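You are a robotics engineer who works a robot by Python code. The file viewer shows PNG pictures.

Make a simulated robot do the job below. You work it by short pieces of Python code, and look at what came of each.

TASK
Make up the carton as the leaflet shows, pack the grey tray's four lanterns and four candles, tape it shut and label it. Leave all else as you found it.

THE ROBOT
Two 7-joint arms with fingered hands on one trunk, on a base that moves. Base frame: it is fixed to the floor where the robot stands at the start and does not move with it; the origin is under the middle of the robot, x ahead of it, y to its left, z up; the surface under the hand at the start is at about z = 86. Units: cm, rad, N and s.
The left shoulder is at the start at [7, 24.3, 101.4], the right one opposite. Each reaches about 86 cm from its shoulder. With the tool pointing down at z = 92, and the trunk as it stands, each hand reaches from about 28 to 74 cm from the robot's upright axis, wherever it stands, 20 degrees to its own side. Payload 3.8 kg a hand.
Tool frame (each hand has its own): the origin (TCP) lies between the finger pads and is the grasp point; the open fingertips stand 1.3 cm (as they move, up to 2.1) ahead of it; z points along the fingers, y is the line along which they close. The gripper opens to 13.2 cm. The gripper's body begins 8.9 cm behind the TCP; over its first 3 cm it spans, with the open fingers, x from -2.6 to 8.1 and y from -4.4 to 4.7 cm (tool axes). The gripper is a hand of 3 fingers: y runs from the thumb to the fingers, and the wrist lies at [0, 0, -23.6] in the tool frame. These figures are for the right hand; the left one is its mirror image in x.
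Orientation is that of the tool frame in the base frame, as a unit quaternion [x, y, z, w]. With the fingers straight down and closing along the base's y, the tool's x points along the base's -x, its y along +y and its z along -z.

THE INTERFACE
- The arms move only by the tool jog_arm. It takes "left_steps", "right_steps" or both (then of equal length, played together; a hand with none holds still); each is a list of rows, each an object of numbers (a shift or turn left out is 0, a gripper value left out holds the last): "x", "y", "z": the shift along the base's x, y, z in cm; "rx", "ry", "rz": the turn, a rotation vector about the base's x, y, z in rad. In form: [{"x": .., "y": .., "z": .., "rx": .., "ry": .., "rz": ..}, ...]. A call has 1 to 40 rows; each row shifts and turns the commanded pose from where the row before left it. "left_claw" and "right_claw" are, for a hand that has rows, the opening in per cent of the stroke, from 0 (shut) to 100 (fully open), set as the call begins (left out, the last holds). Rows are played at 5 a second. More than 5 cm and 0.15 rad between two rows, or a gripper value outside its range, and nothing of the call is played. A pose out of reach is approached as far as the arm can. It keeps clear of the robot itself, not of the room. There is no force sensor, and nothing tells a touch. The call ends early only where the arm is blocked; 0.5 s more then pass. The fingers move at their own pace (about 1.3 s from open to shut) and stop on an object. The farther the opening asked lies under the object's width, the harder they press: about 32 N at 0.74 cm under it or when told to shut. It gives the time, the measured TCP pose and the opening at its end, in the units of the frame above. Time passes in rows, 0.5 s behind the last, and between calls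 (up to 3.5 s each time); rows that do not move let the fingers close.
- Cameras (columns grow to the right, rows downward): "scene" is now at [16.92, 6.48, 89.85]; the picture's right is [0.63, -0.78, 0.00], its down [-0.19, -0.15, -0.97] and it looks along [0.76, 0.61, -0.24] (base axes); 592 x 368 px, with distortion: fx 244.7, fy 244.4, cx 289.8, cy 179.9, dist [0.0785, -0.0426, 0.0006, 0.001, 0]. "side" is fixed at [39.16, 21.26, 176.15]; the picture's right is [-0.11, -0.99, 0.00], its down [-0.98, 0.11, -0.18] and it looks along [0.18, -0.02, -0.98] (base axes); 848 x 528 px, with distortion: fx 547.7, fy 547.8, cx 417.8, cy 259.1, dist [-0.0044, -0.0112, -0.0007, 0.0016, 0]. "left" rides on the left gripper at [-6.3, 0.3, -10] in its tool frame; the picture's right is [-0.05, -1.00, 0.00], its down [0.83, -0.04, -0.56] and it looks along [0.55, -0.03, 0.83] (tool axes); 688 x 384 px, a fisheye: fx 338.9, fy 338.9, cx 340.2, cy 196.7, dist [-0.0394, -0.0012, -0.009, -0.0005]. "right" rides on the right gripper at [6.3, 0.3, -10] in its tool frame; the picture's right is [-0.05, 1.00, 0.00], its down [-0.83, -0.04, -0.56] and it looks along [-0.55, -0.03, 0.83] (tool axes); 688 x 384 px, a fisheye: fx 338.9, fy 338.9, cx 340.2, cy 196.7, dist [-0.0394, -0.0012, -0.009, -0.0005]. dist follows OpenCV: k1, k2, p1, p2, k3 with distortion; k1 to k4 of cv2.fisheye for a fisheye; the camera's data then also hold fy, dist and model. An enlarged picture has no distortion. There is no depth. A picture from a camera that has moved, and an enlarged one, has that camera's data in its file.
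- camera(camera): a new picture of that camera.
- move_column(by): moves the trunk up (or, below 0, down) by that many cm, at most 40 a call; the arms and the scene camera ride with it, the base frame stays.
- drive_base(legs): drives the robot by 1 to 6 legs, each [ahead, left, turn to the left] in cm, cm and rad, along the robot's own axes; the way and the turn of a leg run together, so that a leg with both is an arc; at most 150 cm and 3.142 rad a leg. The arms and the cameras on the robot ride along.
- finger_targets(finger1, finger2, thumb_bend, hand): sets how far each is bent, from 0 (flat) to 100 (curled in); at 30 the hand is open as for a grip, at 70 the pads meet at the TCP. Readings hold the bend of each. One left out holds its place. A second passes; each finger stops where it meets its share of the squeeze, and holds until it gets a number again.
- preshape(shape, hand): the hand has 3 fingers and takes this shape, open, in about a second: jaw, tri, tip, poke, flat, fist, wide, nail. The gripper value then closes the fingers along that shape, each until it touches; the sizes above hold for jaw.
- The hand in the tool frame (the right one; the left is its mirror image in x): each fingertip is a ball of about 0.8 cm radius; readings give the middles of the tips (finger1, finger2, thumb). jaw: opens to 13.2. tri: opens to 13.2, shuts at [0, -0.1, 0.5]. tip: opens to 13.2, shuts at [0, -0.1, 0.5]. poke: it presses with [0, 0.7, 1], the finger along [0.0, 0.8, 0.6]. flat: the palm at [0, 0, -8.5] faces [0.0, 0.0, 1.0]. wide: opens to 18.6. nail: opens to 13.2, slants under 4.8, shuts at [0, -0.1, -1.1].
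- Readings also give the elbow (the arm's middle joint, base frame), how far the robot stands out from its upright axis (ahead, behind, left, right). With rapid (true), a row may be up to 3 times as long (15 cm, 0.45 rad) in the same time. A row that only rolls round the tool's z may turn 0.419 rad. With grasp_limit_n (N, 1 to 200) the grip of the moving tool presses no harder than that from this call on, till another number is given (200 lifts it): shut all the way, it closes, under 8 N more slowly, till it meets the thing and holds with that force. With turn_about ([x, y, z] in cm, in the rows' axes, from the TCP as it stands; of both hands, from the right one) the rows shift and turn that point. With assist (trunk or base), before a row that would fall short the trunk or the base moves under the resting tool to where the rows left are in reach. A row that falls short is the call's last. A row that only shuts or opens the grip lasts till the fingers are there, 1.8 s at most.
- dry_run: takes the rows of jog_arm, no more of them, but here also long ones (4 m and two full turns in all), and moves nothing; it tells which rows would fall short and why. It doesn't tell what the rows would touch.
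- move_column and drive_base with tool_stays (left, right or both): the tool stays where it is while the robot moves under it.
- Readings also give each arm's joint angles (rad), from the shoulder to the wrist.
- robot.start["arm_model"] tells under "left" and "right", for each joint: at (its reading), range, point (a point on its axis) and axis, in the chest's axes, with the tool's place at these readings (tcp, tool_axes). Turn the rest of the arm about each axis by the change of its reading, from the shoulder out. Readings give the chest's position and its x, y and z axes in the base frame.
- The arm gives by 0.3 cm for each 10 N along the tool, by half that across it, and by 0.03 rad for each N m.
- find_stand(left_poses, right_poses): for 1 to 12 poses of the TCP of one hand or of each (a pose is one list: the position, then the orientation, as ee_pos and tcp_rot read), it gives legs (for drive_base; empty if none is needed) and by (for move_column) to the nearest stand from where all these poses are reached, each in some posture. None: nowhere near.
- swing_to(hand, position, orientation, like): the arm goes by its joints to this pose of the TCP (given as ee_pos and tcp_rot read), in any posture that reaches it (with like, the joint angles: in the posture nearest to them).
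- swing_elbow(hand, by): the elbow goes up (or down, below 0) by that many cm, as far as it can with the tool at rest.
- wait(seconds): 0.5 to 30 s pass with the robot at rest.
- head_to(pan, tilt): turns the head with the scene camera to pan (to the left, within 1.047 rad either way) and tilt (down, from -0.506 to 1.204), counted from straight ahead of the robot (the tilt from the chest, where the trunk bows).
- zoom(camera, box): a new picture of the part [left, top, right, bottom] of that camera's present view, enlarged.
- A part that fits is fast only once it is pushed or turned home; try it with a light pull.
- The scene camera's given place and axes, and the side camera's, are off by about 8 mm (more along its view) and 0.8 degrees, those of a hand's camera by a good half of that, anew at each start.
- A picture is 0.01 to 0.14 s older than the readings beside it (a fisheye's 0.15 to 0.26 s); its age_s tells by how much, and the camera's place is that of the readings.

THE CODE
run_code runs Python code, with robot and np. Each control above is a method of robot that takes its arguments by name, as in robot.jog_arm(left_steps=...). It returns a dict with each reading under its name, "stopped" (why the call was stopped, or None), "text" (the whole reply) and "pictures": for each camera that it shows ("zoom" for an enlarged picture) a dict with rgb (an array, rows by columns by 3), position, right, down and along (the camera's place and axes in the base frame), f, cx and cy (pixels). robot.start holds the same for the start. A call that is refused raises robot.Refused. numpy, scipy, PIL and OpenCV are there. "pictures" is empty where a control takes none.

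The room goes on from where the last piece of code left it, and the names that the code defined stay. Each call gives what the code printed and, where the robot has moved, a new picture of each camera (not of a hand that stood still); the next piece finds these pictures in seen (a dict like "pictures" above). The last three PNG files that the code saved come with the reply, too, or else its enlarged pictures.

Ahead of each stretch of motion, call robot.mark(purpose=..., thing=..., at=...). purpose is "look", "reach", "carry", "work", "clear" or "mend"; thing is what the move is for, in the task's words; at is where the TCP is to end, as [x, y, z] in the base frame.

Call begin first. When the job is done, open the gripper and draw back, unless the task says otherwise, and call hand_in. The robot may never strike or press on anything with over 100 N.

Request:
begin()

```text
The code runs in /workdir/runs/start0.
time_s: 0.0
left_ee_pos: [36.1, 44.19, 95.81]
left_tcp_rot: [0.0, 1.0, 0.0, 0.0]
left_width: 13.17
left_shape: jaw
left_bend: [30.0, 30.0, 30.0]
left_fingertips: [[-1.22, 7.35, 0.53], [1.24, 7.38, 0.51], [0.02, -7.55, 0.36]]
left_joint angles: [0.11, 1.698, 0.962, 1.953, -1.258, 2.011, -1.011]
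left_elbow: [12.22, 56.1, 106.36]
right_ee_pos: [36.94, 4.21, 101.84]
right_tcp_rot: [0.0, 1.0, 0.001, 0.0]
right_width: 13.19
right_shape: jaw
right_bend: [30.0, 30.0, 30.0]
right_fingertips: [[1.17, 7.43, 0.46], [-1.2, 7.35, 0.52], [0.04, -7.53, 0.34]]
right_joint angles: [2.299, 0.55, -0.855, 1.744, 1.904, -2.011, 0.258]
right_elbow: [40.78, -22.01, 112.08]
trunk travel left (down, up): [-32.5, 15.7]
robot x, y, heading: [0.07, 0.01, 0.002]
stands out: [47.6, 28.3, 62.5, 30.4]
chest position: [5.19, -0.07, 102.57]
chest axes: [[0.8578, 0.0, -0.514], [0.0, 1.0, 0.0], [0.514, 0.0, 0.8578]]
head pan, tilt: [0.677, 0.244]
at 0 s; pictures: scene, right, left, side
```

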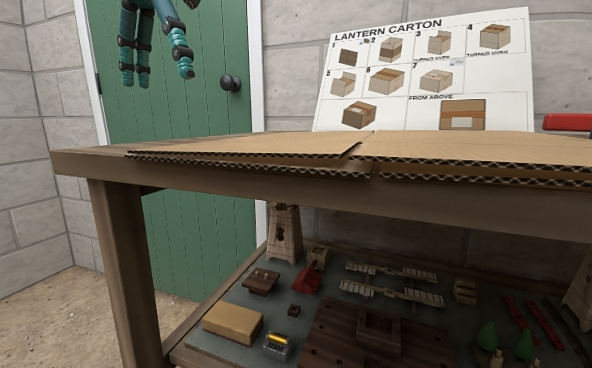

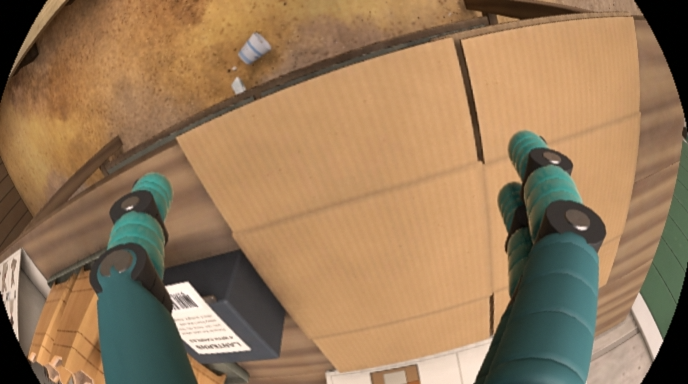

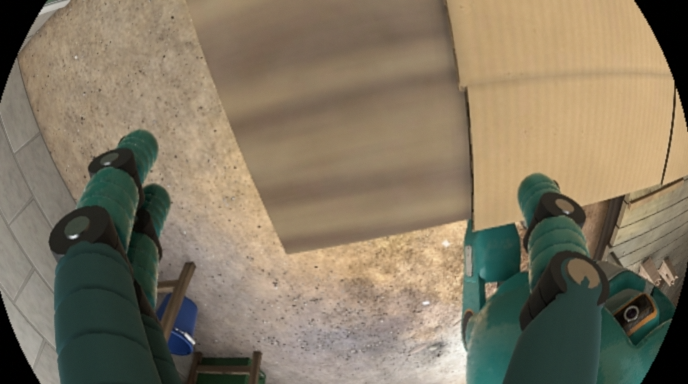

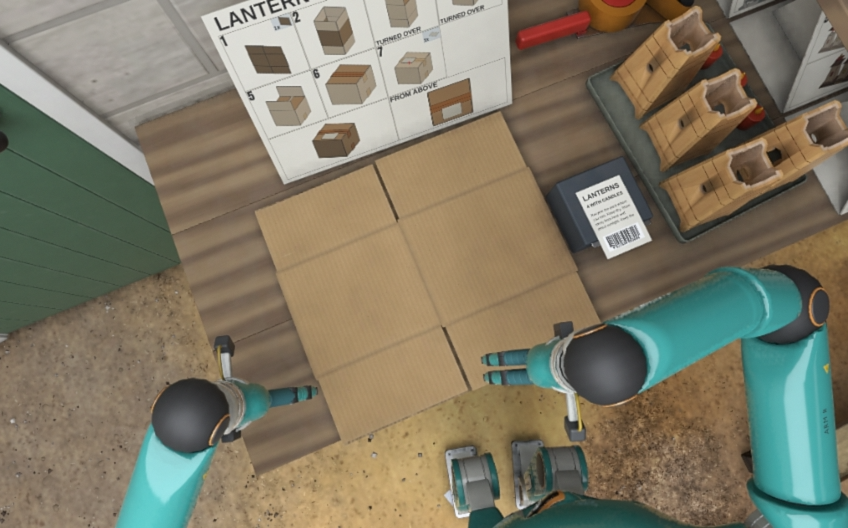

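```python
from PIL import Image
import cv2
print(robot.start.keys())
print(robot.start['arm_model'])
print(robot.start['text'])
r=robot.zoom(camera='scene',box=[300,0,540,140])
r=robot.zoom(camera='side',box=[190,0,530,200])
r=robot.zoom(camera='side',box=[500,0,848,280])
```

```text
dict_keys(['stopped', 'text', 'time_s', 'left_ee_pos', 'left_tcp_rot', 'left_width', 'left_shape', 'left_bend', 'left_fingertips', 'left_joint angles', 'left_elbow', 'right_ee_pos', 'right_tcp_rot', 'right_width', 'right_shape', 'right_bend', 'right_fingertips', 'right_joint angles', 'right_elbow', 'trunk travel left (down, up)', 'robot x, y, heading', 'stands out', 'chest position', 'chest axes', 'head pan, tilt', 'pictures', 'arm_model'])
{'left': {'at': [0.10978, 1.69768, 0.9615, 1.95267, -1.25838, 2.00992, -1.00985], 'range': [[-1.15192, 2.96706], [-0.40143, 2.56563], [-2.56563, 2.56563], [0.03491, 2.51327], [-2.86234, 2.86234], [-2.00713, 2.00713], [-3.00197, 3.00197]], 'point': [[2.0, 17.39, 0.0], [2.22, 24.29, 0.01], [2.41, 33.88, 1.25], [4.25, 55.9, 6.7], [9.01, 53.9, 15.23], [17.89, 44.15, 30.58], [20.72, 44.15, 25.86]], 'axis': [[0.0, -0.9553, -0.2955], [0.994, -0.0324, 0.1047], [-0.0189, -0.9916, -0.1276], [0.8769, 0.0449, -0.4786], [-0.4388, 0.4817, -0.7586], [0.4564, 0.8466, 0.2736], [-0.5141, -0.0001, 0.8578]], 'slides': [False, False, False, False, False, False, False], 'tcp': [30.04, 44.16, 10.31], 'tool_axes': [[-0.8578, 0.0002, -0.5141], [0.0001, 1.0, 0.0002], [0.5141, 0.0001, -0.8578]]}, 'right': {'at': [2.29895, 0.54943, -0.85521, 1.74411, 1.90485, -2.00992, 0.25901], 'range': [[-1.15192, 2.96706], [-0.40143, 2.56563], [-2.56563, 2.56563], [0.03491, 2.51327], [-2.86234, 2.86234], [-2.00713, 2.00713], [-3.00197, 3.00197]], 'point': [[2.0, -17.39, 0.0], [3.52, -23.29, 3.25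], [10.52, -23.73, 9.91], [25.96, -22.15, 26.55], [23.94, -13.5, 31.09], [15.49, 4.2, 36.06], [18.31, 4.2, 31.35]], 'axis': [[0.0, -0.9553, 0.2955], [0.6655, -0.2206, -0.7131], [0.7233, -0.0453, 0.689], [-0.6232, -0.4727, 0.6231], [-0.4178, 0.8747, 0.2458], [0.8289, 0.2562, 0.4972], [0.5143, 0.0004, -0.8576]], 'slides': [False, False, False, False, False, False, False], 'tcp': [27.64, 4.21, 15.8], 'tool_axes': [[-0.8576, 0.0, -0.5143], [-0.0002, 1.0, 0.0004], [0.5143, 0.0004, -0.8576]]}}
time_s: 0.0
left_ee_pos: [36.1, 44.19, 95.81]
left_tcp_rot: [0.0, 1.0, 0.0, 0.0]
left_width: 13.17
left_shape: jaw
left_bend: [30.0, 30.0, 30.0]
left_fingertips: [[-1.22, 7.35, 0.53], [1.24, 7.38, 0.51], [0.02, -7.55, 0.36]]
left_joint angles: [0.11, 1.698, 0.962, 1.953, -1.258, 2.011, -1.011]
left_elbow: [12.22, 56.1, 106.36]
right_ee_pos: [36.94, 4.21, 101.84]
right_tcp_rot: [0.0, 1.0, 0.001, 0.0]
right_width: 13.19
right_shape: jaw
right_bend: [30.0, 30.0, 30.0]
right_fingertips: [[1.17, 7.43, 0.46], [-1.2, 7.35, 0.52], [0.04, -7.53, 0.34]]
right_joint angles: [2.299, 0.55, -0.855, 1.744, 1.904, -2.011, 0.258]
right_elbow: [40.78, -22.01, 112.08]
trunk travel left (down, up): [-32.5, 15.7]
robot x, y, heading: [0.07, 0.01, 0.002]
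stands out: [47.6, 28.3, 62.5, 30.4]
chest position: [5.19, -0.07, 102.57]
chest axes: [[0.8578, 0.0, -0.514], [0.0, 1.0, 0.0], [0.514, 0.0, 0.8578]]
head pan, tilt: [0.677, 0.244]
at 0 s; pictures: 002_zoom.png, 003_zoom.png, 004_zoom.png
```

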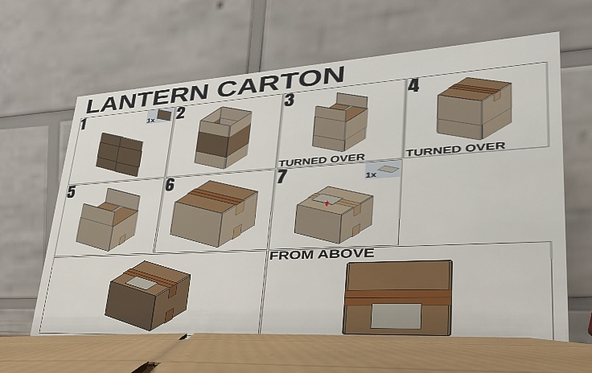

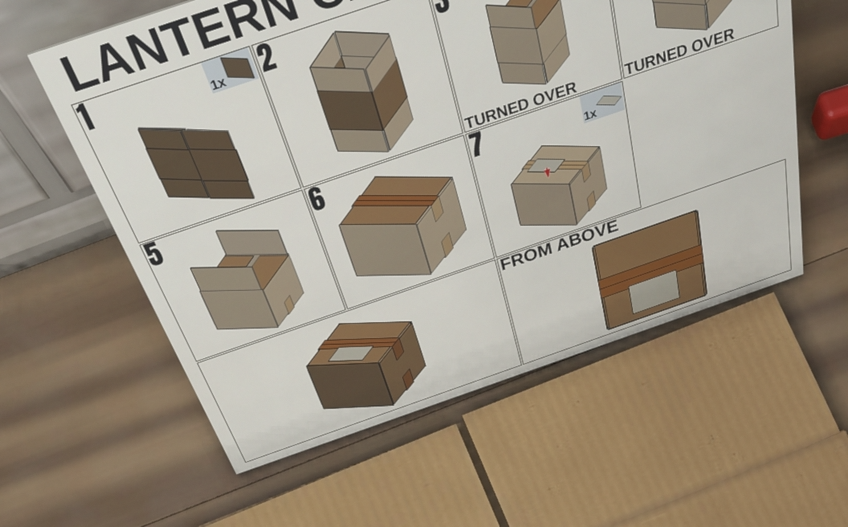

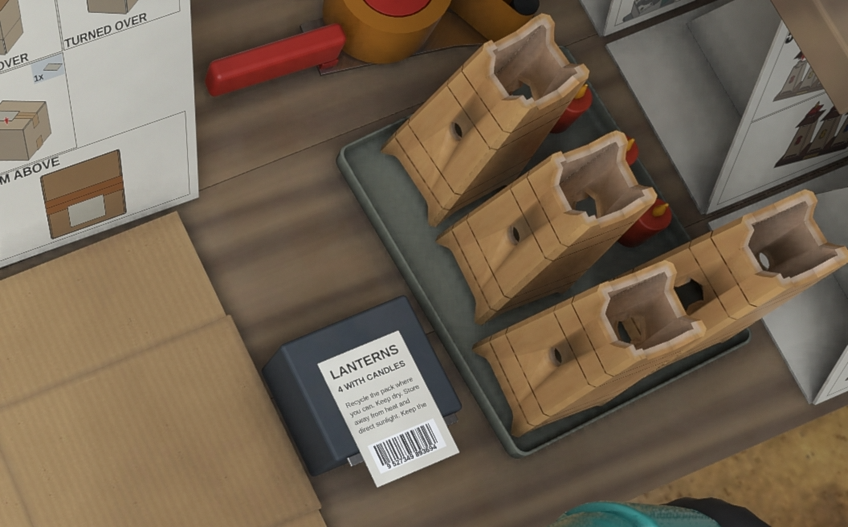

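```python
r=robot.zoom(camera='scene',box=[325,25,425,100])
r=robot.zoom(camera='scene',box=[405,15,525,95])
r=robot.zoom(camera='scene',box=[330,80,500,140])
```

```text
at 0 s; pictures: 005_zoom.png, 006_zoom.png, 007_zoom.png
```

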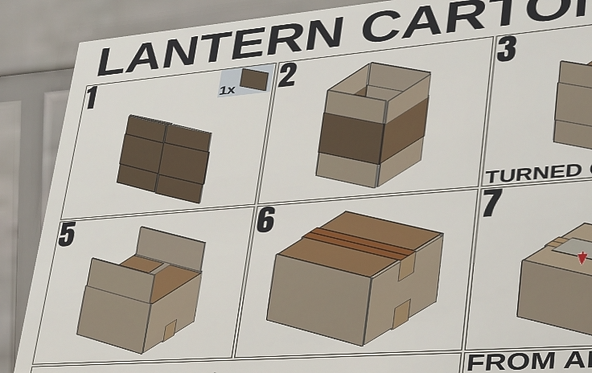

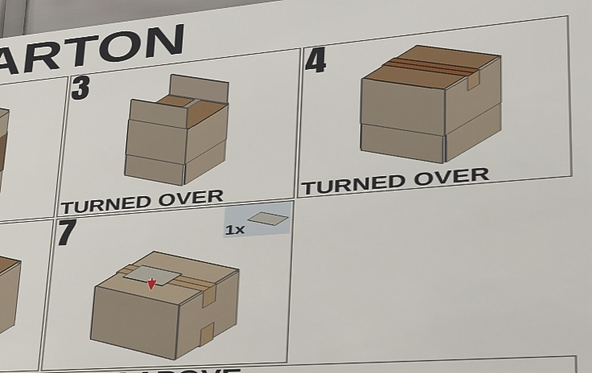

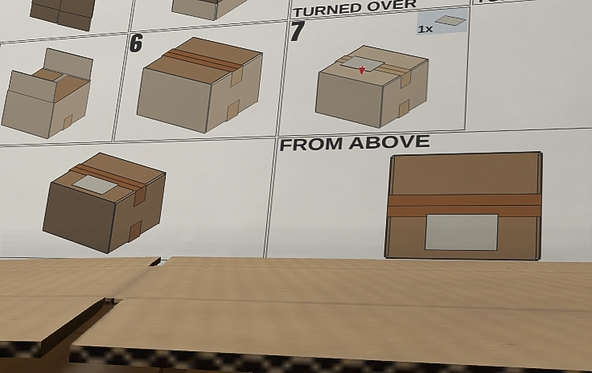

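```python
r=robot.zoom(camera='side',box=[230,0,380,100])
r=robot.zoom(camera='side',box=[360,0,510,135])
r=robot.zoom(camera='side',box=[250,60,400,170])
```

```text
at 0 s; pictures: 008_zoom.png, 009_zoom.png, 010_zoom.png
```

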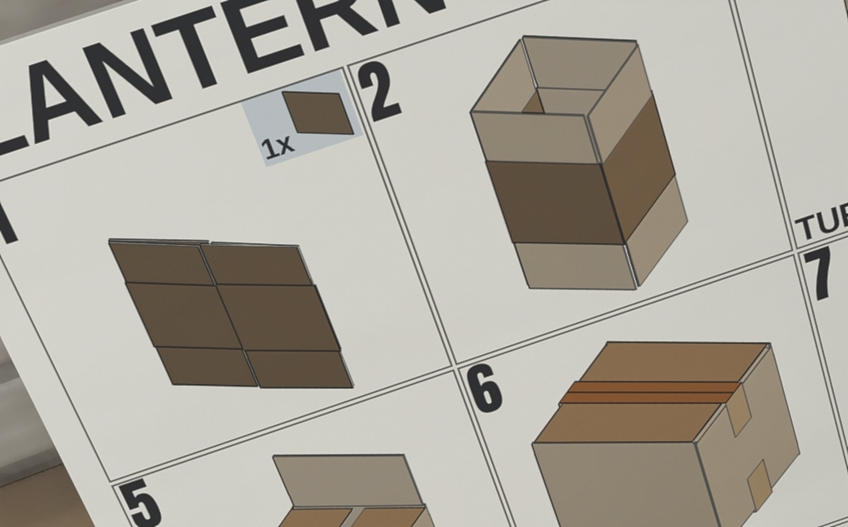

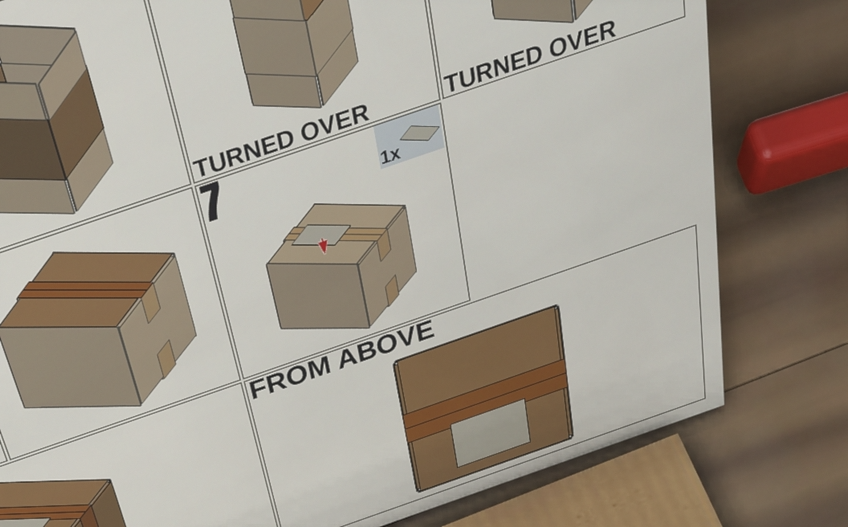

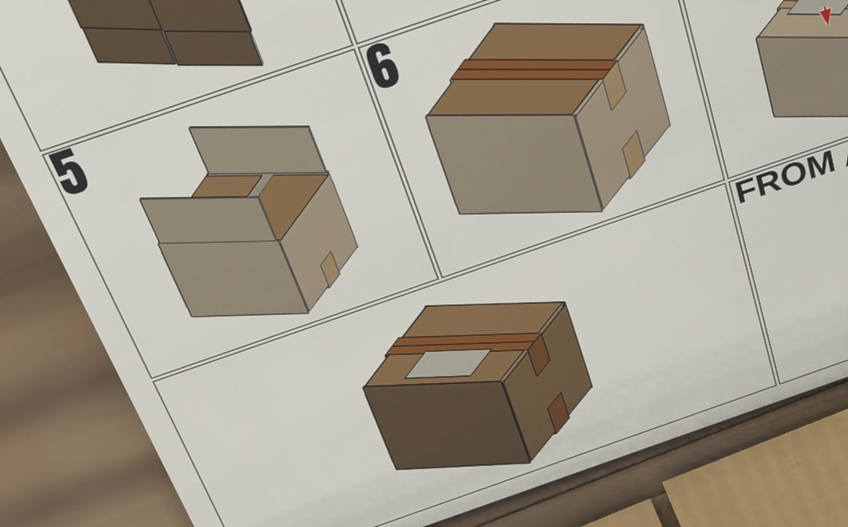

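```python
import numpy as np, cv2
from scipy.spatial.transform import Rotation as Rot
from PIL import Image, ImageDraw
np.set_printoptions(precision=2,suppress=True,linewidth=160)
for k,p in robot.start['pictures'].items():
    print(k,{a:(b if a!='rgb' else b.shape) for a,b in p.items()})
def Kof(p):
    return np.array([[p['f'],0,p['cx']],[0,p.get('fy',p['f']),p['cy']],[0,0,1.]])
def Rof(p):
    R=np.array([p['right'],p['down'],p['along']],float).T
    u,s,vt=np.linalg.svd(R); return u@vt
def ray(p,uv):
    uv=np.array(uv,float).reshape(-1,1,2)
    K=Kof(p); d=p.get('dist')
    if d is None: n=(uv[:,0]-[K[0,2],K[1,2]])/[K[0,0],K[1,1]]
    elif 'fish' in str(p.get('model')): n=cv2.fisheye.undistortPoints(uv,K,np.array(d,float))[:,0]
    else: n=cv2.undistortPoints(uv,K,np.array(d,float))[:,0]
    v=np.c_[n,np.ones(len(n))]@Rof(p).T
    return v/np.linalg.norm(v,axis=1,keepdims=True)
def onz(p,uv,z):
    v=ray(p,uv); o=np.array(p['position'],float)
    r=o+v*((z-o[2])/v[:,2])[:,None]
    return r[0] if len(r)==1 else r
def onplane(p,uv,pt,n):
    v=ray(p,uv); o=np.array(p['position'],float); n=np.array(n,float)
    r=o+v*(((np.array(pt)-o)@n)/(v@n))[:,None]
    return r[0] if len(r)==1 else r
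def proj(p,P):
    P=np.array(P,float).reshape(-1,3); c=(P-np.array(p['position']))@Rof(p)
    K=Kof(p); d=p.get('dist')
    if d is None: r=c[:,:2]/c[:,2:]*[K[0,0],K[1,1]]+[K[0,2],K[1,2]]
    elif 'fish' in str(p.get('model')): r=cv2.fisheye.projectPoints(c.reshape(-1,1,3),np.zeros(3),np.zeros(3),K,np.array(d,float))[0][:,0]
    else: r=cv2.projectPoints(c,np.zeros(3),np.zeros(3),K,np.array(d,float))[0][:,0]
    return r[0] if len(r)==1 else r
def tri(obs):
    A=np.zeros((3,3));b=np.zeros(3);L=[]
    for p,uv in obs:
        v=ray(p,uv)[0];o=np.array(p['position'],float);M=np.eye(3)-np.outer(v,v);A+=M;b+=M@o;L.append((o,M))
    x=np.linalg.solve(A,b)
    return x,[round(float(np.linalg.norm(M@(x-o))),2) for o,M in L]
S0=robot.start['pictures']
s=S0['side']
for n,uv in dict(c1=(255,210),c2=(501,112),c3=(342,441),sl=(375,164),sl2=(398,219),sl3=(443,327),sl4=(469,391),cr1=(277,271),cr2=(528,167),cr3=(313,378),cr4=(577,271),t1=(135,125),t2=(256,474),t3=(848,221),lf1=(284,183),lf2=(511,104)).items():
    print(n,onz(s,uv,86.5))
z1=robot.zoom(camera='side',box=[230,90,630,460])
z2=robot.zoom(camera='side',box=[500,0,720,110])
z3=robot.zoom(camera='scene',box=[100,110,400,200])
```

```text
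scene {'position': array([16.92,  6.48, 89.85]), 'right': array([ 0.63, -0.78,  0.  ]), 'down': array([-0.19, -0.15, -0.97]), 'along': array([ 0.76,  0.61, -0.24]), 'f': 244.7, 'cx': 289.8, 'cy': 179.9, 'fy': 244.4, 'dist': array([ 0.08, -0.04,  0.  ,  0.  ,  0.  ]), 'model': 'radial', 'age_s': 0.031, 'rgb': (368, 592, 3)}
right {'position': array([ 30.77,   4.44, 111.94]), 'right': array([0.05, 1.  , 0.  ]), 'down': array([ 0.83, -0.04,  0.56]), 'along': array([ 0.55, -0.03, -0.83]), 'f': 338.9, 'cx': 340.2, 'cy': 196.7, 'fy': 338.9, 'dist': array([-0.04, -0.  , -0.01, -0.  ]), 'model': 'fisheye', 'age_s': 0.226, 'rgb': (384, 688, 3)}
left {'position': array([ 42.29,  44.57, 105.94]), 'right': array([ 0.05, -1.  , -0.  ]), 'down': array([-0.83, -0.04,  0.55]), 'along': array([-0.55, -0.03, -0.83]), 'f': 338.9, 'cx': 340.2, 'cy': 196.7, 'fy': 338.9, 'dist': array([-0.04, -0.  , -0.01, -0.  ]), 'model': 'fisheye', 'age_s': 0.252, 'rgb': (384, 688, 3)}
side {'position': array([ 39.16,  21.26, 176.15]), 'right': array([-0.11, -0.99,  0.  ]), 'down': array([-0.98,  0.11, -0.18]), 'along': array([ 0.18, -0.02, -0.98]), 'f': 547.7, 'cx': 417.8, 'cy': 259.1, 'fy': 547.8, 'dist': array([-0.  , -0.01, -0.  ,  0.  ,  0.  ]), 'model': 'radial', 'age_s': 0.059, 'rgb': (528, 848, 3)}
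c1 [66.96 45.89 86.5 ]
c2 [79.81  2.03 86.5 ]
c3 [27.93 34.54 86.5 ]
sl [72.8  24.86 86.5 ]
sl2 [62.67 21.96 86.5 ]
sl3 [43.84 16.61 86.5 ]
sl4 [33.3  13.72 86.5 ]
cr1 [56.09 42.87 86.5 ]
cr2 [69.29 -1.17 86.5 ]
cr3 [38.1 38.3 86.5]
cr4 [50.5  -6.55 86.5 ]
t1 [84.7  65.94 86.5 ]
t2 [24.49 48.31 86.5 ]
t3 [ 53.76 -53.6   86.5 ]
lf1 [71.17 40.67 86.5 ]
lf2 [81.1   0.08 86.5 ]
at 0 s; pictures: 011_zoom.png, 012_zoom.png, 013_zoom.png
```

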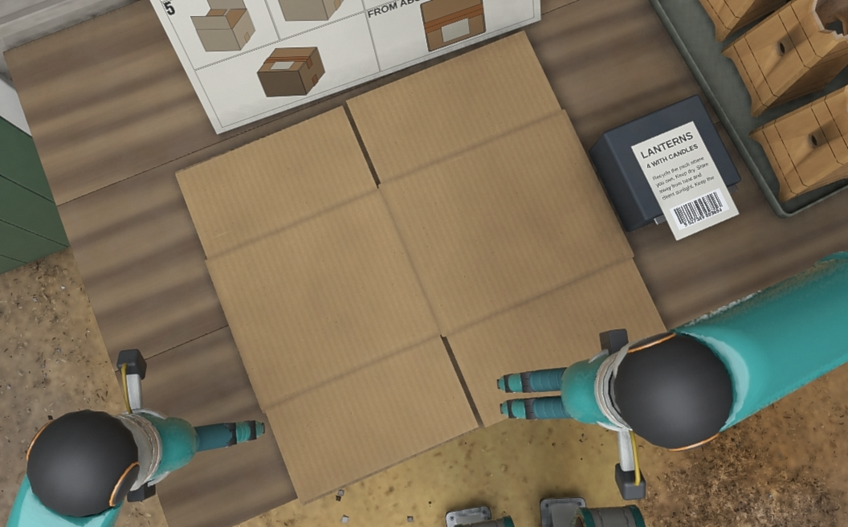

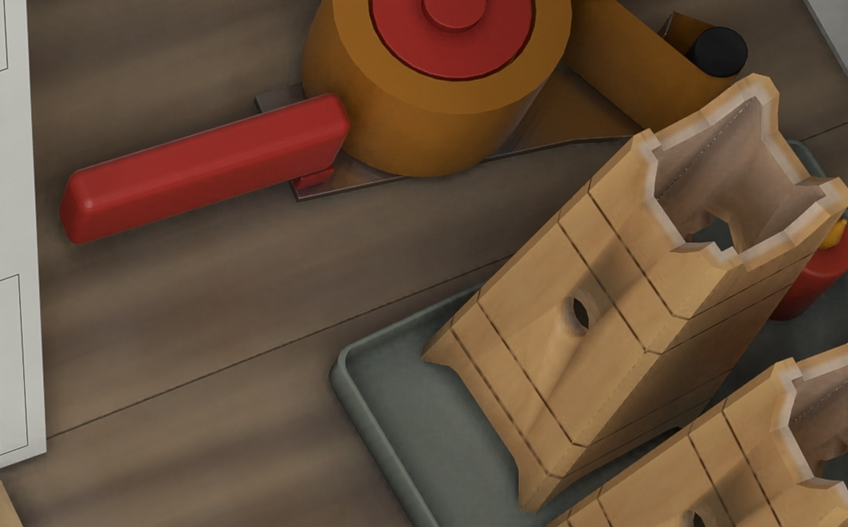

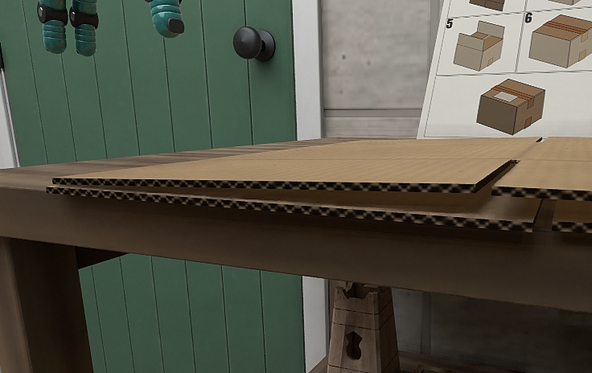

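```python
robot.mark(purpose='look',thing='tape gun, label and tray',at=[36.9,4.2,101.8])
r=robot.head_to(pan=-0.35,tilt=0.0)
print(r['text'])
A1=robot.camera(camera='scene')['pictures']['scene']
print(A1['position'],A1['along'])
```

```text
time_s: 1.7
left_ee_pos: [36.11, 44.19, 95.81]
left_tcp_rot: [0.0, 1.0, 0.0, 0.0]
left_width: 13.17
left_shape: jaw
left_bend: [30.0, 30.0, 30.0]
left_fingertips: [[-1.22, 7.35, 0.53], [1.24, 7.38, 0.51], [0.02, -7.55, 0.36]]
left_joint angles: [0.11, 1.698, 0.962, 1.953, -1.258, 2.011, -1.011]
left_elbow: [12.22, 56.1, 106.36]
right_ee_pos: [36.94, 4.21, 101.84]
right_tcp_rot: [0.0, 1.0, 0.001, 0.0]
right_width: 13.19
right_shape: jaw
right_bend: [30.0, 30.0, 30.0]
right_fingertips: [[1.17, 7.43, 0.46], [-1.2, 7.35, 0.52], [0.04, -7.53, 0.34]]
right_joint angles: [2.299, 0.55, -0.855, 1.744, 1.904, -2.011, 0.258]
right_elbow: [40.78, -22.01, 112.08]
trunk travel left (down, up): [-32.5, 15.7]
robot x, y, heading: [0.07, 0.01, 0.002]
stands out: [47.6, 28.3, 62.5, 30.4]
chest position: [5.19, -0.07, 102.57]
chest axes: [[0.8578, 0.0, -0.5141], [0.0, 1.0, 0.0], [0.5141, 0.0, 0.8578]]
head pan, tilt: [-0.351, -0.002]
[18.28 -3.46 92.37] [ 0.94 -0.34  0.  ]
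at 2 s; pictures: scene, side
```

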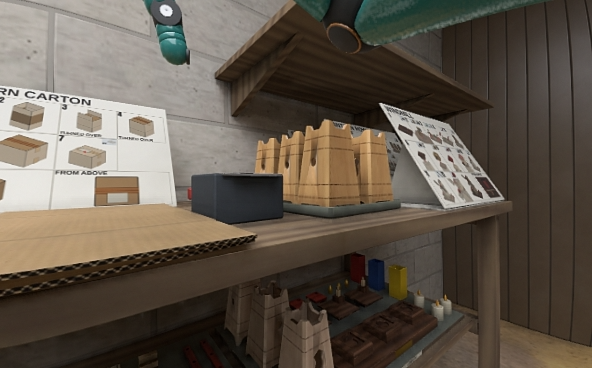

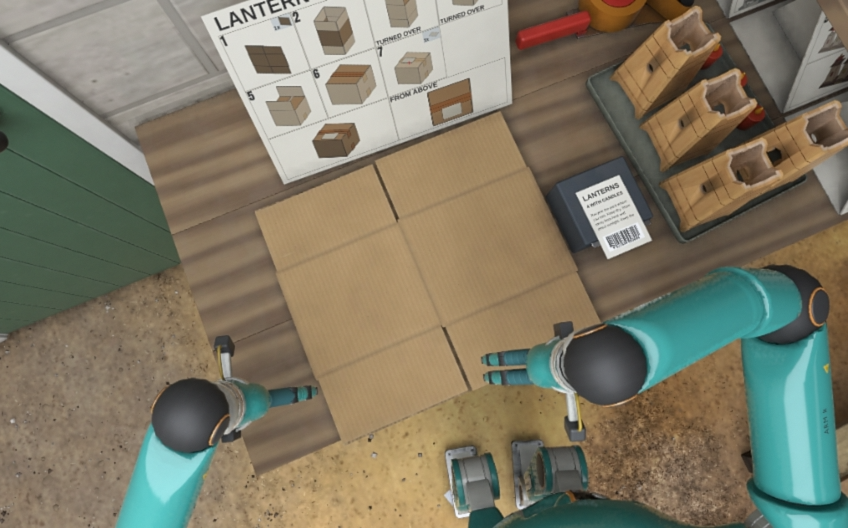

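```python
A1z1=robot.zoom(camera='scene',box=[170,140,310,235])['pictures']['zoom']
A1z2=robot.zoom(camera='scene',box=[240,105,420,225])['pictures']['zoom']
A1z3=robot.zoom(camera='scene',box=[0,200,270,310])['pictures']['zoom']
```

```text
at 2 s; pictures: 017_zoom.png, 018_zoom.png, 019_zoom.png
```

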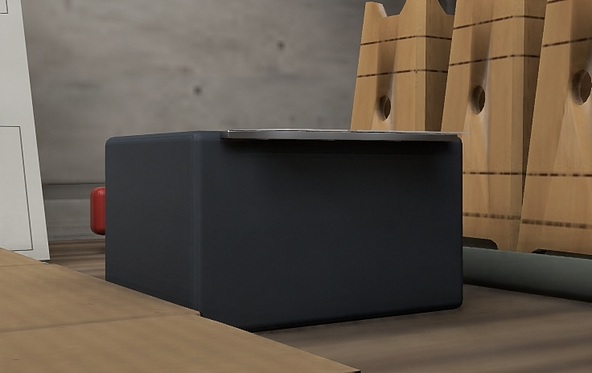

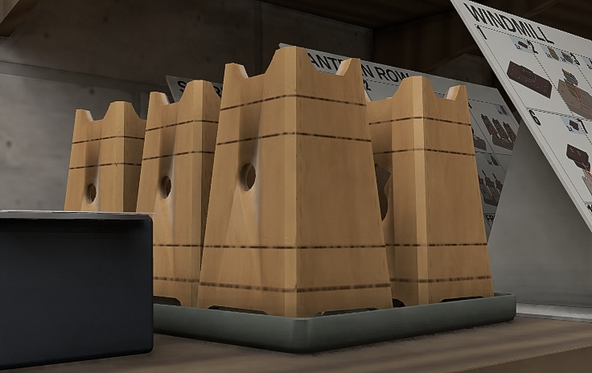

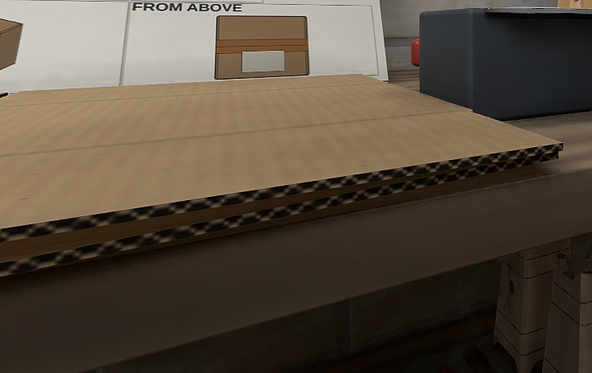

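```python
s=S0['side'];sc=S0['scene'];L0=S0['left'];R0=S0['right']
print('table corner',tri([(s,(256,474)),(sc,(51,150)),(L0,(286,253))]))
print('table corner',tri([(sc,(51,150)),(L0,(286,253))]))
print('carton NL',tri([(s,(342,441)),(sc,(127,151)),(L0,(476,230))]))
print('carton NL',tri([(sc,(127,151)),(L0,(476,230)),(R0,(634,16))]))
print('carton slot',tri([(s,(467,391)),(sc,(341,153)),(R0,(462,38))]))
print('carton NR',tri([(A1,(256,234)),(R0,(176,138))]))
print('crease R near',tri([(s,(577,271)),(R0,(234,233))]))
print('slot end',tri([(s,(443,327)),(R0,(482,162))]))
print('label corner',tri([(s,(608,259)),(R0,(166,284)),(A1z1,(227,130))]))
print('label corner2',tri([(s,(652,240)),(A1z1,(462,133))]))
for h in ['left','right']:
    p=np.array(robot.start[h+'_ee_pos']);R=Rot.from_quat(robot.start[h+'_tcp_rot']).as_matrix()
    for t in robot.start[h+'_fingertips']:
        P=p+R@np.array(t); print(h,P,proj(s,P),proj(sc,P),proj(A1,P))
za=robot.zoom(camera='side',box=[260,360,360,430])['pictures']['zoom']
zb=robot.zoom(camera='side',box=[460,335,560,405])['pictures']['zoom']
zc=robot.zoom(camera='right',box=[20,230,300,384])['pictures']['zoom']
```

```text
table corner (array([23.46, 48.31, 85.93]), [0.94, 0.78, 0.35])
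table corner (array([22.81, 48.1 , 85.8 ]), [0.23, 0.23])
carton NL (array([27.11, 34.09, 86.87]), [0.94, 1.1, 0.78])
carton NL (array([26.79, 33.68, 86.86]), [0.91, 0.53, 0.6])
carton slot (array([33.33, 14.08, 87.23]), [0.06, 0.7, 0.69])
carton NR (array([40.07, -8.93, 87.91]), [0.81, 0.81])
crease R near (array([50.23, -6.34, 88.19]), [0.3, 0.3])
slot end (array([44.02, 16.44, 87.2 ]), [0.3, 0.3])
label corner (array([50.21, -8.67, 94.6 ]), [0.62, 2.58, 2.78])
label corner2 (array([ 53.25, -15.89,  93.58]), [0.71, 0.71])
left [37.32 51.54 95.28] [210.41 395.94] [154.75  83.56] [-5.94e+09 -2.97e+08]
left [34.86 51.57 95.3 ] [210.97 413.52] [138.16  81.6 ] [-15268283.06   -779716.31]
left [36.08 36.64 95.45] [313.87 393.09] [198.51  71.92] [7809068.22  548535.28]
right [ 35.77  11.64 101.39] [492.3  376.72] [423.89 -86.89] [ 0.2  50.94]
right [ 38.14  11.56 101.33] [490.42 358.74] [433.95 -65.28] [-41.42  38.57]
right [ 36.9   -3.32 101.48] [601.73 355.37] [-5180.39  3865.71] [196.05  49.49]
at 2 s; pictures: 020_zoom.png, 021_zoom.png, 022_zoom.png
```

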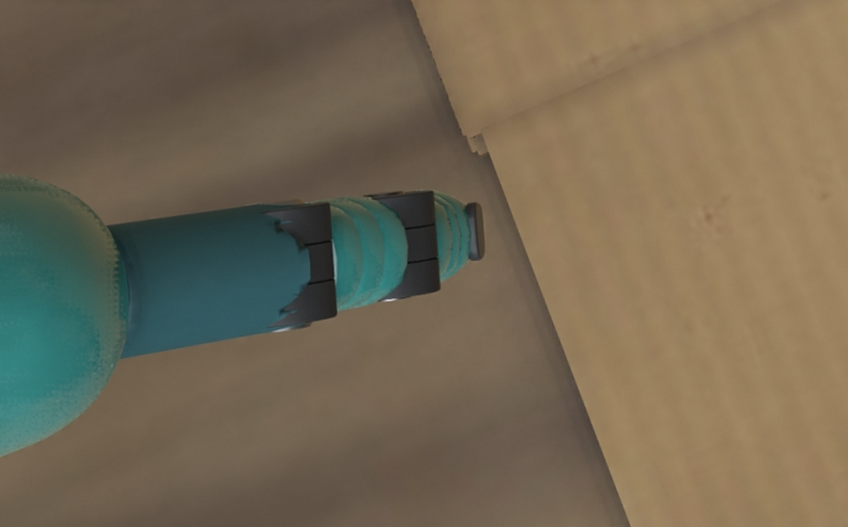

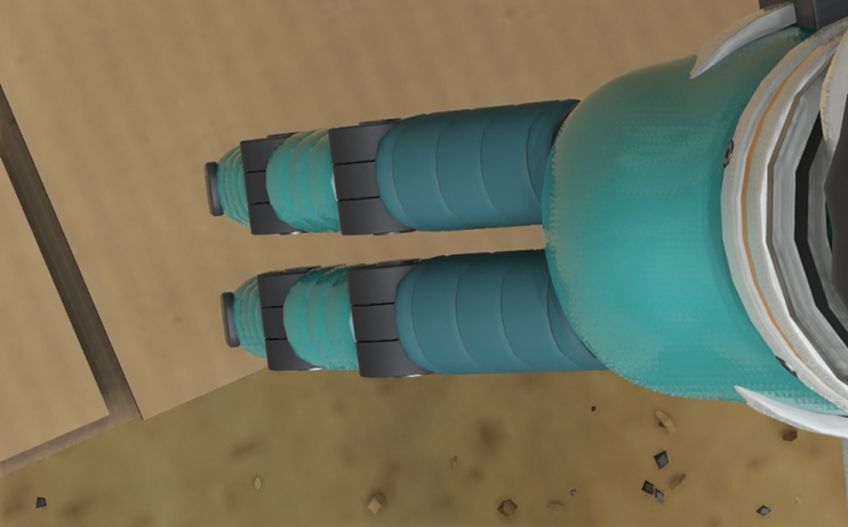

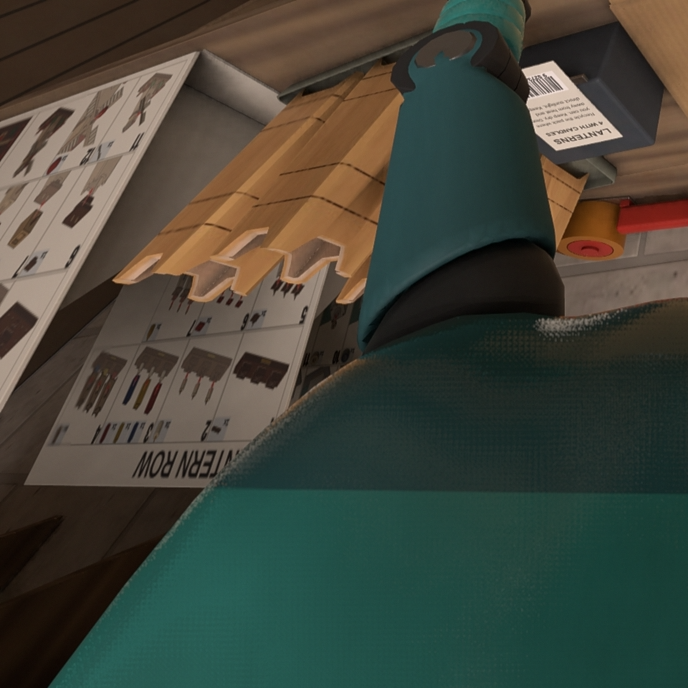

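```python
import time
from scipy.optimize import least_squares
AM=robot.start['arm_model']
st=dict(robot.start)
def fk_chest(h,q):
    m=AM[h]; R=np.eye(3); t=np.zeros(3); pts=[]
    for i in range(7):
        ax=np.array(m['axis'][i]); ax=ax/np.linalg.norm(ax); p=np.array(m['point'][i])
        pts.append(R@p+t)
        th=q[i]-m['at'][i]; K=np.array([[0,-ax[2],ax[1]],[ax[2],0,-ax[0]],[-ax[1],ax[0],0]])
        Ri=np.eye(3)+np.sin(th)*K+(1-np.cos(th))*K@K
        t=R@(p-Ri@p)+t; R=R@Ri
    return R@np.array(m['tcp'])+t, R@np.array(m['tool_axes']).T, np.array(pts)
def chest_of(s): return np.array(s['chest position']), np.array(s['chest axes']).T
def fk(h,q,ch):
    p,R,pts=fk_chest(h,q); return ch[0]+ch[1]@p, ch[1]@R, ch[0]+pts@ch[1].T
for h in ['left','right']:
    p,R,pts=fk(h,st[h+'_joint angles'],chest_of(st)); print(h,p,'\n',R,'\n',pts, st[h+'_elbow'])
s=S0['side']
# bench edges
E=onz(s,[(135,125),(256,474),(341,441),(597,312),(848,221)],85.9); print(E)
d=E[0]-E[1]; print(np.degrees(np.arctan2(d[1],d[0])),np.linalg.norm(d)); d=E[1]-E[4]; print(np.degrees(np.arctan2(d[1],d[0]))-90)
print('feet',onz(s,[(447,447),(470,447),(513,441),(541,440)],2))
print('shelf corner',tri([(A1,(294,2)),(s,(820,0))]))
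print(ray(A1,[(215,78),(294,2),(493,106),(233,113),(279,66)]))
```

```text
left [36.24 44.09 96.  ] 
 [[-1.  0. -0.]
 [ 0.  1.  0.]
 [ 0.  0. -1.]] 
 [[  6.91  17.32 101.54]
 [  7.1   24.22 101.44]
 [  7.9   33.81 102.41]
 [ 12.28  55.83 106.14]
 [ 20.75  53.82 111.02]
 [ 36.24  44.06 119.63]
 [ 36.24  44.06 114.13]] [12.22, 56.1, 106.36]
right [ 37.06   4.11 101.93] 
 [[-1. -0.  0.]
 [-0.  1. -0.]
 [-0. -0. -1.]] 
 [[  6.91 -17.46 101.54]
 [  9.88 -23.36 103.55]
 [ 19.31 -23.81 105.67]
 [ 41.1  -22.24 112.01]
 [ 41.71 -13.59 116.94]
 [ 37.02   4.11 125.56]
 [ 37.03   4.11 120.07]] [40.78, -22.01, 112.08]
[[ 85.01  66.24  85.9 ]
 [ 24.39  48.49  85.9 ]
 [ 27.87  34.78  85.9 ]
 [ 43.46  -8.89  85.9 ]
 [ 53.85 -54.1   85.9 ]]
16.32075357037948 63.16348227237491
16.023997525567026
feet [[ 12.04  15.42   2.  ]
 [ 11.26   8.46   2.  ]
 [ 11.53  -4.79   2.  ]
 [ 10.86 -13.31   2.  ]]
shelf corner (array([ 68.  , -21.67, 129.47]), [0.94, 0.94])
[[ 0.93 -0.05  0.37]
 [ 0.76 -0.29  0.58]
 [ 0.5  -0.83  0.22]
 [ 0.96 -0.12  0.26]
 [ 0.87 -0.27  0.42]]
at 2 s; pictures: none, as the robot has not moved
```

```python
TH=np.radians(16.1); T0=np.array([23.6,48.3,0.]); ZT=85.9
RT=Rot.from_euler('z',TH).as_matrix()
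def W(p): return np.array(p,float)@RT.T+T0      # bench -> base frame
def Tb(p): return (np.array(p,float)-T0)@RT     # base -> bench
g=z2['pictures']['zoom']
print('handle',Tb(onz(g,[(75,172),(85,240),(335,97),(345,135)],90.0)))
print('roll centre',Tb(onz(g,[(455,5),(455,80),(455,113)],91.3)))
print('roller',Tb(onz(g,[(718,52),(692,52),(745,52),(675,12),(700,22),(610,0)],91.3)))
print('plate',Tb(onz(g,[(298,200),(256,97),(490,160),(635,137)],86.1)))
print('carton',Tb(onz(s,[(255,210),(277,271),(313,378),(342,441)],86.8)),Tb(onz(s,[(377,163),(398,219),(445,327),(472,391)],87.7)),Tb(onz(s,[(501,112),(528,167),(577,271)],87.7)))
print('label',Tb(onz(s,[(574,190),(619,175),(652,240),(608,259)],93.0)))
print('block',Tb(onz(s,[(559,181),(622,157),(652,219)],93.0)))
print('tray',Tb(onz(s,[(587,77),(685,243),(807,178)],87.5)))
print('leaflet',Tb(onz(s,[(284,183),(511,104)],85.9)),Tb(tri([(s,(202,16)),(S0['scene'],(329,33))])[0]))
print('floor things',Tb(onz(S0['left'],[(180,325),(230,370),(190,265)],10)))
print('robot',Tb([0,0,0]))
zg=robot.zoom(camera='side',box=[600,0,741,88])['pictures']['zoom']
zt=robot.zoom(camera='side',box=[660,20,848,200])['pictures']['zoom']
```

```text
handle [[ 52.33 -67.97  90.  ]
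 [ 49.11 -67.    90.  ]
 [ 51.22 -80.42  90.  ]
 [ 49.33 -80.    90.  ]]
roll centre [[ 52.63 -86.65  91.3 ]
 [ 49.26 -84.98  91.3 ]
 [ 47.79 -84.26  91.3 ]]
roller [[ 45.98 -96.5   91.3 ]
 [ 46.43 -95.42  91.3 ]
 [ 45.52 -97.62  91.3 ]
 [ 48.51 -95.64  91.3 ]
 [ 47.63 -96.45  91.3 ]
 [ 50.17 -93.22  91.3 ]]
plate [[ 49.03 -78.75  86.1 ]
 [ 54.63 -79.23  86.1 ]
 [ 47.43 -88.    86.1 ]
 [ 45.87 -94.86  86.1 ]]
carton [[ 40.88 -14.4   86.8 ]
 [ 29.64 -14.28  86.8 ]
 [ 11.15 -13.69  86.8 ]
 [  0.37 -14.48  86.8 ]] [[ 40.36 -36.46  87.7 ]
 [ 29.93 -36.06  87.7 ]
 [ 10.49 -36.28  87.7 ]
 [ -0.35 -36.28  87.7 ]] [[ 40.72 -59.65  87.7 ]
 [ 29.88 -59.8   87.7 ]
 [ 10.59 -59.76  87.7 ]]
label [[ 22.28 -63.15  93.  ]
 [ 21.78 -70.8   93.  ]
 [ 10.34 -70.85  93.  ]
 [ 10.26 -63.22  93.  ]]
block [[ 24.54 -61.59  93.  ]
 [ 24.3  -72.58  93.  ]
 [ 13.34 -72.37  93.  ]]
tray [[  41.01  -76.29   87.5 ]
 [   7.98  -78.34   87.5 ]
 [  10.02 -102.76   87.5 ]]
leaflet [[ 43.83 -20.46  85.9 ]
 [ 42.1  -62.49  85.9 ]] [ 57.81 -19.91 112.69]
floor things [[-109.27  113.21   10.  ]
 [-162.4   107.63   10.  ]
 [ -65.4    78.17   10.  ]]
robot [-36.07 -39.86   0.  ]
at 2 s; pictures: 023_zoom.png, 024_zoom.png
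```

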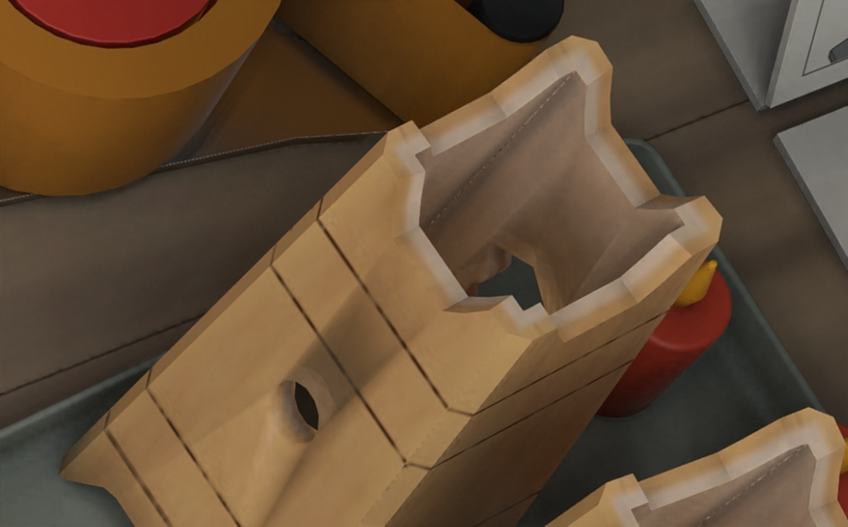

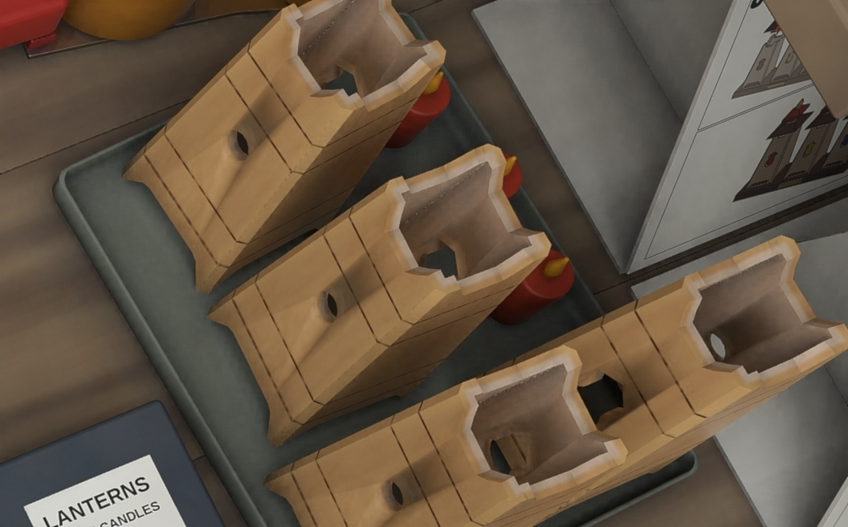

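```python
def unit(v): v=np.array(v,float); return v/np.linalg.norm(v)
def ori(z,y):
    z=unit(z); y=np.array(y,float); y=unit(y-z*(y@z)); return np.c_[np.cross(y,z),y,z]
def rot(ax,deg): return Rot.from_rotvec(unit(ax)*np.radians(deg)).as_matrix()
AX=np.eye(3); EA,EB,EZ=AX
CH0=chest_of(robot.start)
def chest_at(a,b,yaw=0,up=15.7):
    # chest pose in bench coordinates for a stand at (a,b)
    Rz=rot(EZ,yaw); return np.array([a,b,0])+Rz@(CH0[0]+[0,0,up]), Rz@CH0[1]
LIM={h:np.array(AM[h]['range']) for h in ['left','right']}
def jac(h,q):
    m=AM[h]; R=np.eye(3); t=np.zeros(3); P=[];A=[]
    for i in range(7):
        ax=unit(m['axis'][i]); p=np.array(m['point'][i]); P.append(R@p+t); A.append(R@ax)
        th=q[i]-m['at'][i]; K=np.array([[0,-ax[2],ax[1]],[ax[2],0,-ax[0]],[-ax[1],ax[0],0]])
        Ri=np.eye(3)+np.sin(th)*K+(1-np.cos(th))*K@K
        t=R@(p-Ri@p)+t; R=R@Ri
    p=R@np.array(m['tcp'])+t; P=np.array(P);A=np.array(A)
    return p,R@np.array(m['tool_axes']).T,np.r_[np.cross(A,p-P).T,A.T*20]
def ik(h,p,R,ch,q0,it=60,null=0.3):
    pc=ch[1].T@(np.array(p)-ch[0]); Rc=ch[1].T@R; q=np.array(q0,float); lo,hi=LIM[h].T; mid=(lo+hi)/2; half=(hi-lo)/2
    for k in range(it):
        p1,R1,J=jac(h,q); e=np.r_[pc-p1,20*Rot.from_matrix(Rc@R1.T).as_rotvec()]
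        w=np.ones(7)
        for _ in range(3):
            Jw=J*w; Ji=Jw.T@np.linalg.inv(Jw@Jw.T+1.0*np.eye(6)); dq=Ji@e
            if k<it-8:
                gq=-((q-mid)/half)**5*null*w; dq=dq+gq-Ji@(Jw@gq)
            bad=((q<=lo+1e-6)&(dq<0))|((q>=hi-1e-6)&(dq>0))
            if not (bad&(w>0)).any(): break
            w[bad]=0
        dq*=min(1,0.3/max(1e-9,np.abs(dq).max())); q=np.clip(q+dq,lo,hi)
    p1,R1,J=jac(h,q); e=np.r_[pc-p1,20*Rot.from_matrix(Rc@R1.T).as_rotvec()]
    return q,np.linalg.norm(e),np.minimum(q-lo,hi-q).min()
def track(h,poses,ch,q0,show=True,it=30):
    q=q0; out=[]
    for i,(p,R) in enumerate(poses):
        c=ch[i] if isinstance(ch,list) else ch
        q,e,m=ik(h,p,R,c,q,it=it); el=fk(h,q,c)[2][3]; out.append((q,e,m))
        if show: print(h[0],i,np.array(p),'q',q,'err %.1f marg %.2f'%(e,m),'elbow',el)
    return out
qL=np.array(st['left_joint angles']);qR=np.array(st['right_joint angles'])
for a0 in (-55,-62):
  ch=chest_at(a0,-34); print('---',a0)
  Rr=rot(EZ,20)@ori(EA,EZ); Rl=rot(EZ,-20)@ori(EA,-EZ)
  track('right',[([-4,-45,100],rot(EB,45)@Rr),([-3,-45,89],Rr),([5,-45,92],Rr),([-2,-40,100],Rr),([-2,-25,108],Rr),([-2,-12,103],Rr)],ch,qR,it=60)
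  track('left',[([-8,-15,98],rot(EB,45)@Rl),([-8,-28,86],Rl),([-2,-28,86],Rl)],ch,qL,it=60)
```

```text
--- -55
r 0 [ -4 -45 100] q [ 1.4   1.26 -0.83  2.46  0.73 -1.26  1.42] err 0.0 marg 0.05 elbow [-24.99 -82.32 112.37]
r 1 [ -3 -45  89] q [ 0.54  0.76 -0.71  2.11 -1.05 -0.66  1.56] err 0.0 marg 0.41 elbow [-42.26 -77.53  91.36]
r 2 [  5 -45  92] q [ 0.69  0.68 -0.56  1.98 -0.75 -0.54  1.33] err 0.0 marg 0.53 elbow [-37.65 -74.86  90.72]
r 3 [ -2 -40 100] q [ 0.68  0.58 -0.6   2.33 -0.55 -0.86  0.94] err 0.0 marg 0.18 elbow [-38.27 -72.04  88.94]
r 4 [ -2 -25 108] q [ 1.06  0.18 -0.79  2.16 -0.61 -1.22  0.77] err 0.0 marg 0.35 elbow [-29.01 -56.25  89.72]
r 5 [ -2 -12 103] q [ 1.31  0.01 -1.06  1.68 -0.76 -1.27  1.17] err 0.0 marg 0.41 elbow [-25.24 -48.62  94.13]
l 0 [ -8 -15  98] q [-0.61  2.13  0.87  2.48 -2.65  0.68  1.82] err 0.0 marg 0.03 elbow [-34.11  17.1  128.16]
l 1 [ -8 -28  86] q [-1.15  2.57  1.33  2.33 -2.86  1.    1.74] err 15.8 marg 0.00 elbow [-23.22   9.2  121.22]
l 2 [ -2 -28  86] q [-1.15  2.57  1.34  2.16 -2.86  0.83  1.7 ] err 15.2 marg 0.00 elbow [-23.21   9.2  121.24]
--- -62
r 0 [ -4 -45 100] q [ 1.49  1.22 -0.88  2.21  0.8  -1.13  1.28] err 0.0 marg 0.30 elbow [-30.27 -80.91 112.9 ]
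r 1 [ -3 -45  89] q [ 0.69  0.72 -0.65  1.93 -0.95 -0.56  1.55] err 0.0 marg 0.59 elbow [-44.77 -75.59  91.16]
r 2 [  5 -45  92] q [ 0.85  0.64 -0.53  1.75 -0.69 -0.43  1.33] err 0.0 marg 0.76 elbow [-39.87 -72.57  91.41]
r 3 [ -2 -40 100] q [ 0.86  0.64 -0.6   2.13 -0.47 -0.8   1.05] err 0.0 marg 0.38 elbow [-39.43 -72.38  91.54]
r 4 [ -2 -25 108] q [ 1.22  0.28 -0.75  1.98 -0.49 -1.13  0.91] err 0.0 marg 0.53 elbow [-31.17 -58.15  93.27]
r 5 [ -2 -12 103] q [ 1.45  0.07 -1.03  1.5  -0.65 -1.16  1.29] err 0.0 marg 0.47 elbow [-28.65 -49.15  97.56]
l 0 [ -8 -15  98] q [-0.69  2.25  0.97  2.23 -2.52  0.55  1.73] err 0.0 marg 0.29 elbow [-37.86  14.92 128.45]
l 1 [ -8 -28  86] q [-1.15  2.57  1.34  2.13 -2.86  0.8   1.69] err 15.2 marg 0.00 elbow [-30.21   9.19 121.24]
l 2 [ -2 -28  86] q [-1.15  2.57  1.34  1.97 -2.86  0.62  1.65] err 15.1 marg 0.00 elbow [-30.21   9.19 121.25]
at 2 s; pictures: none, as the robot has not moved
```

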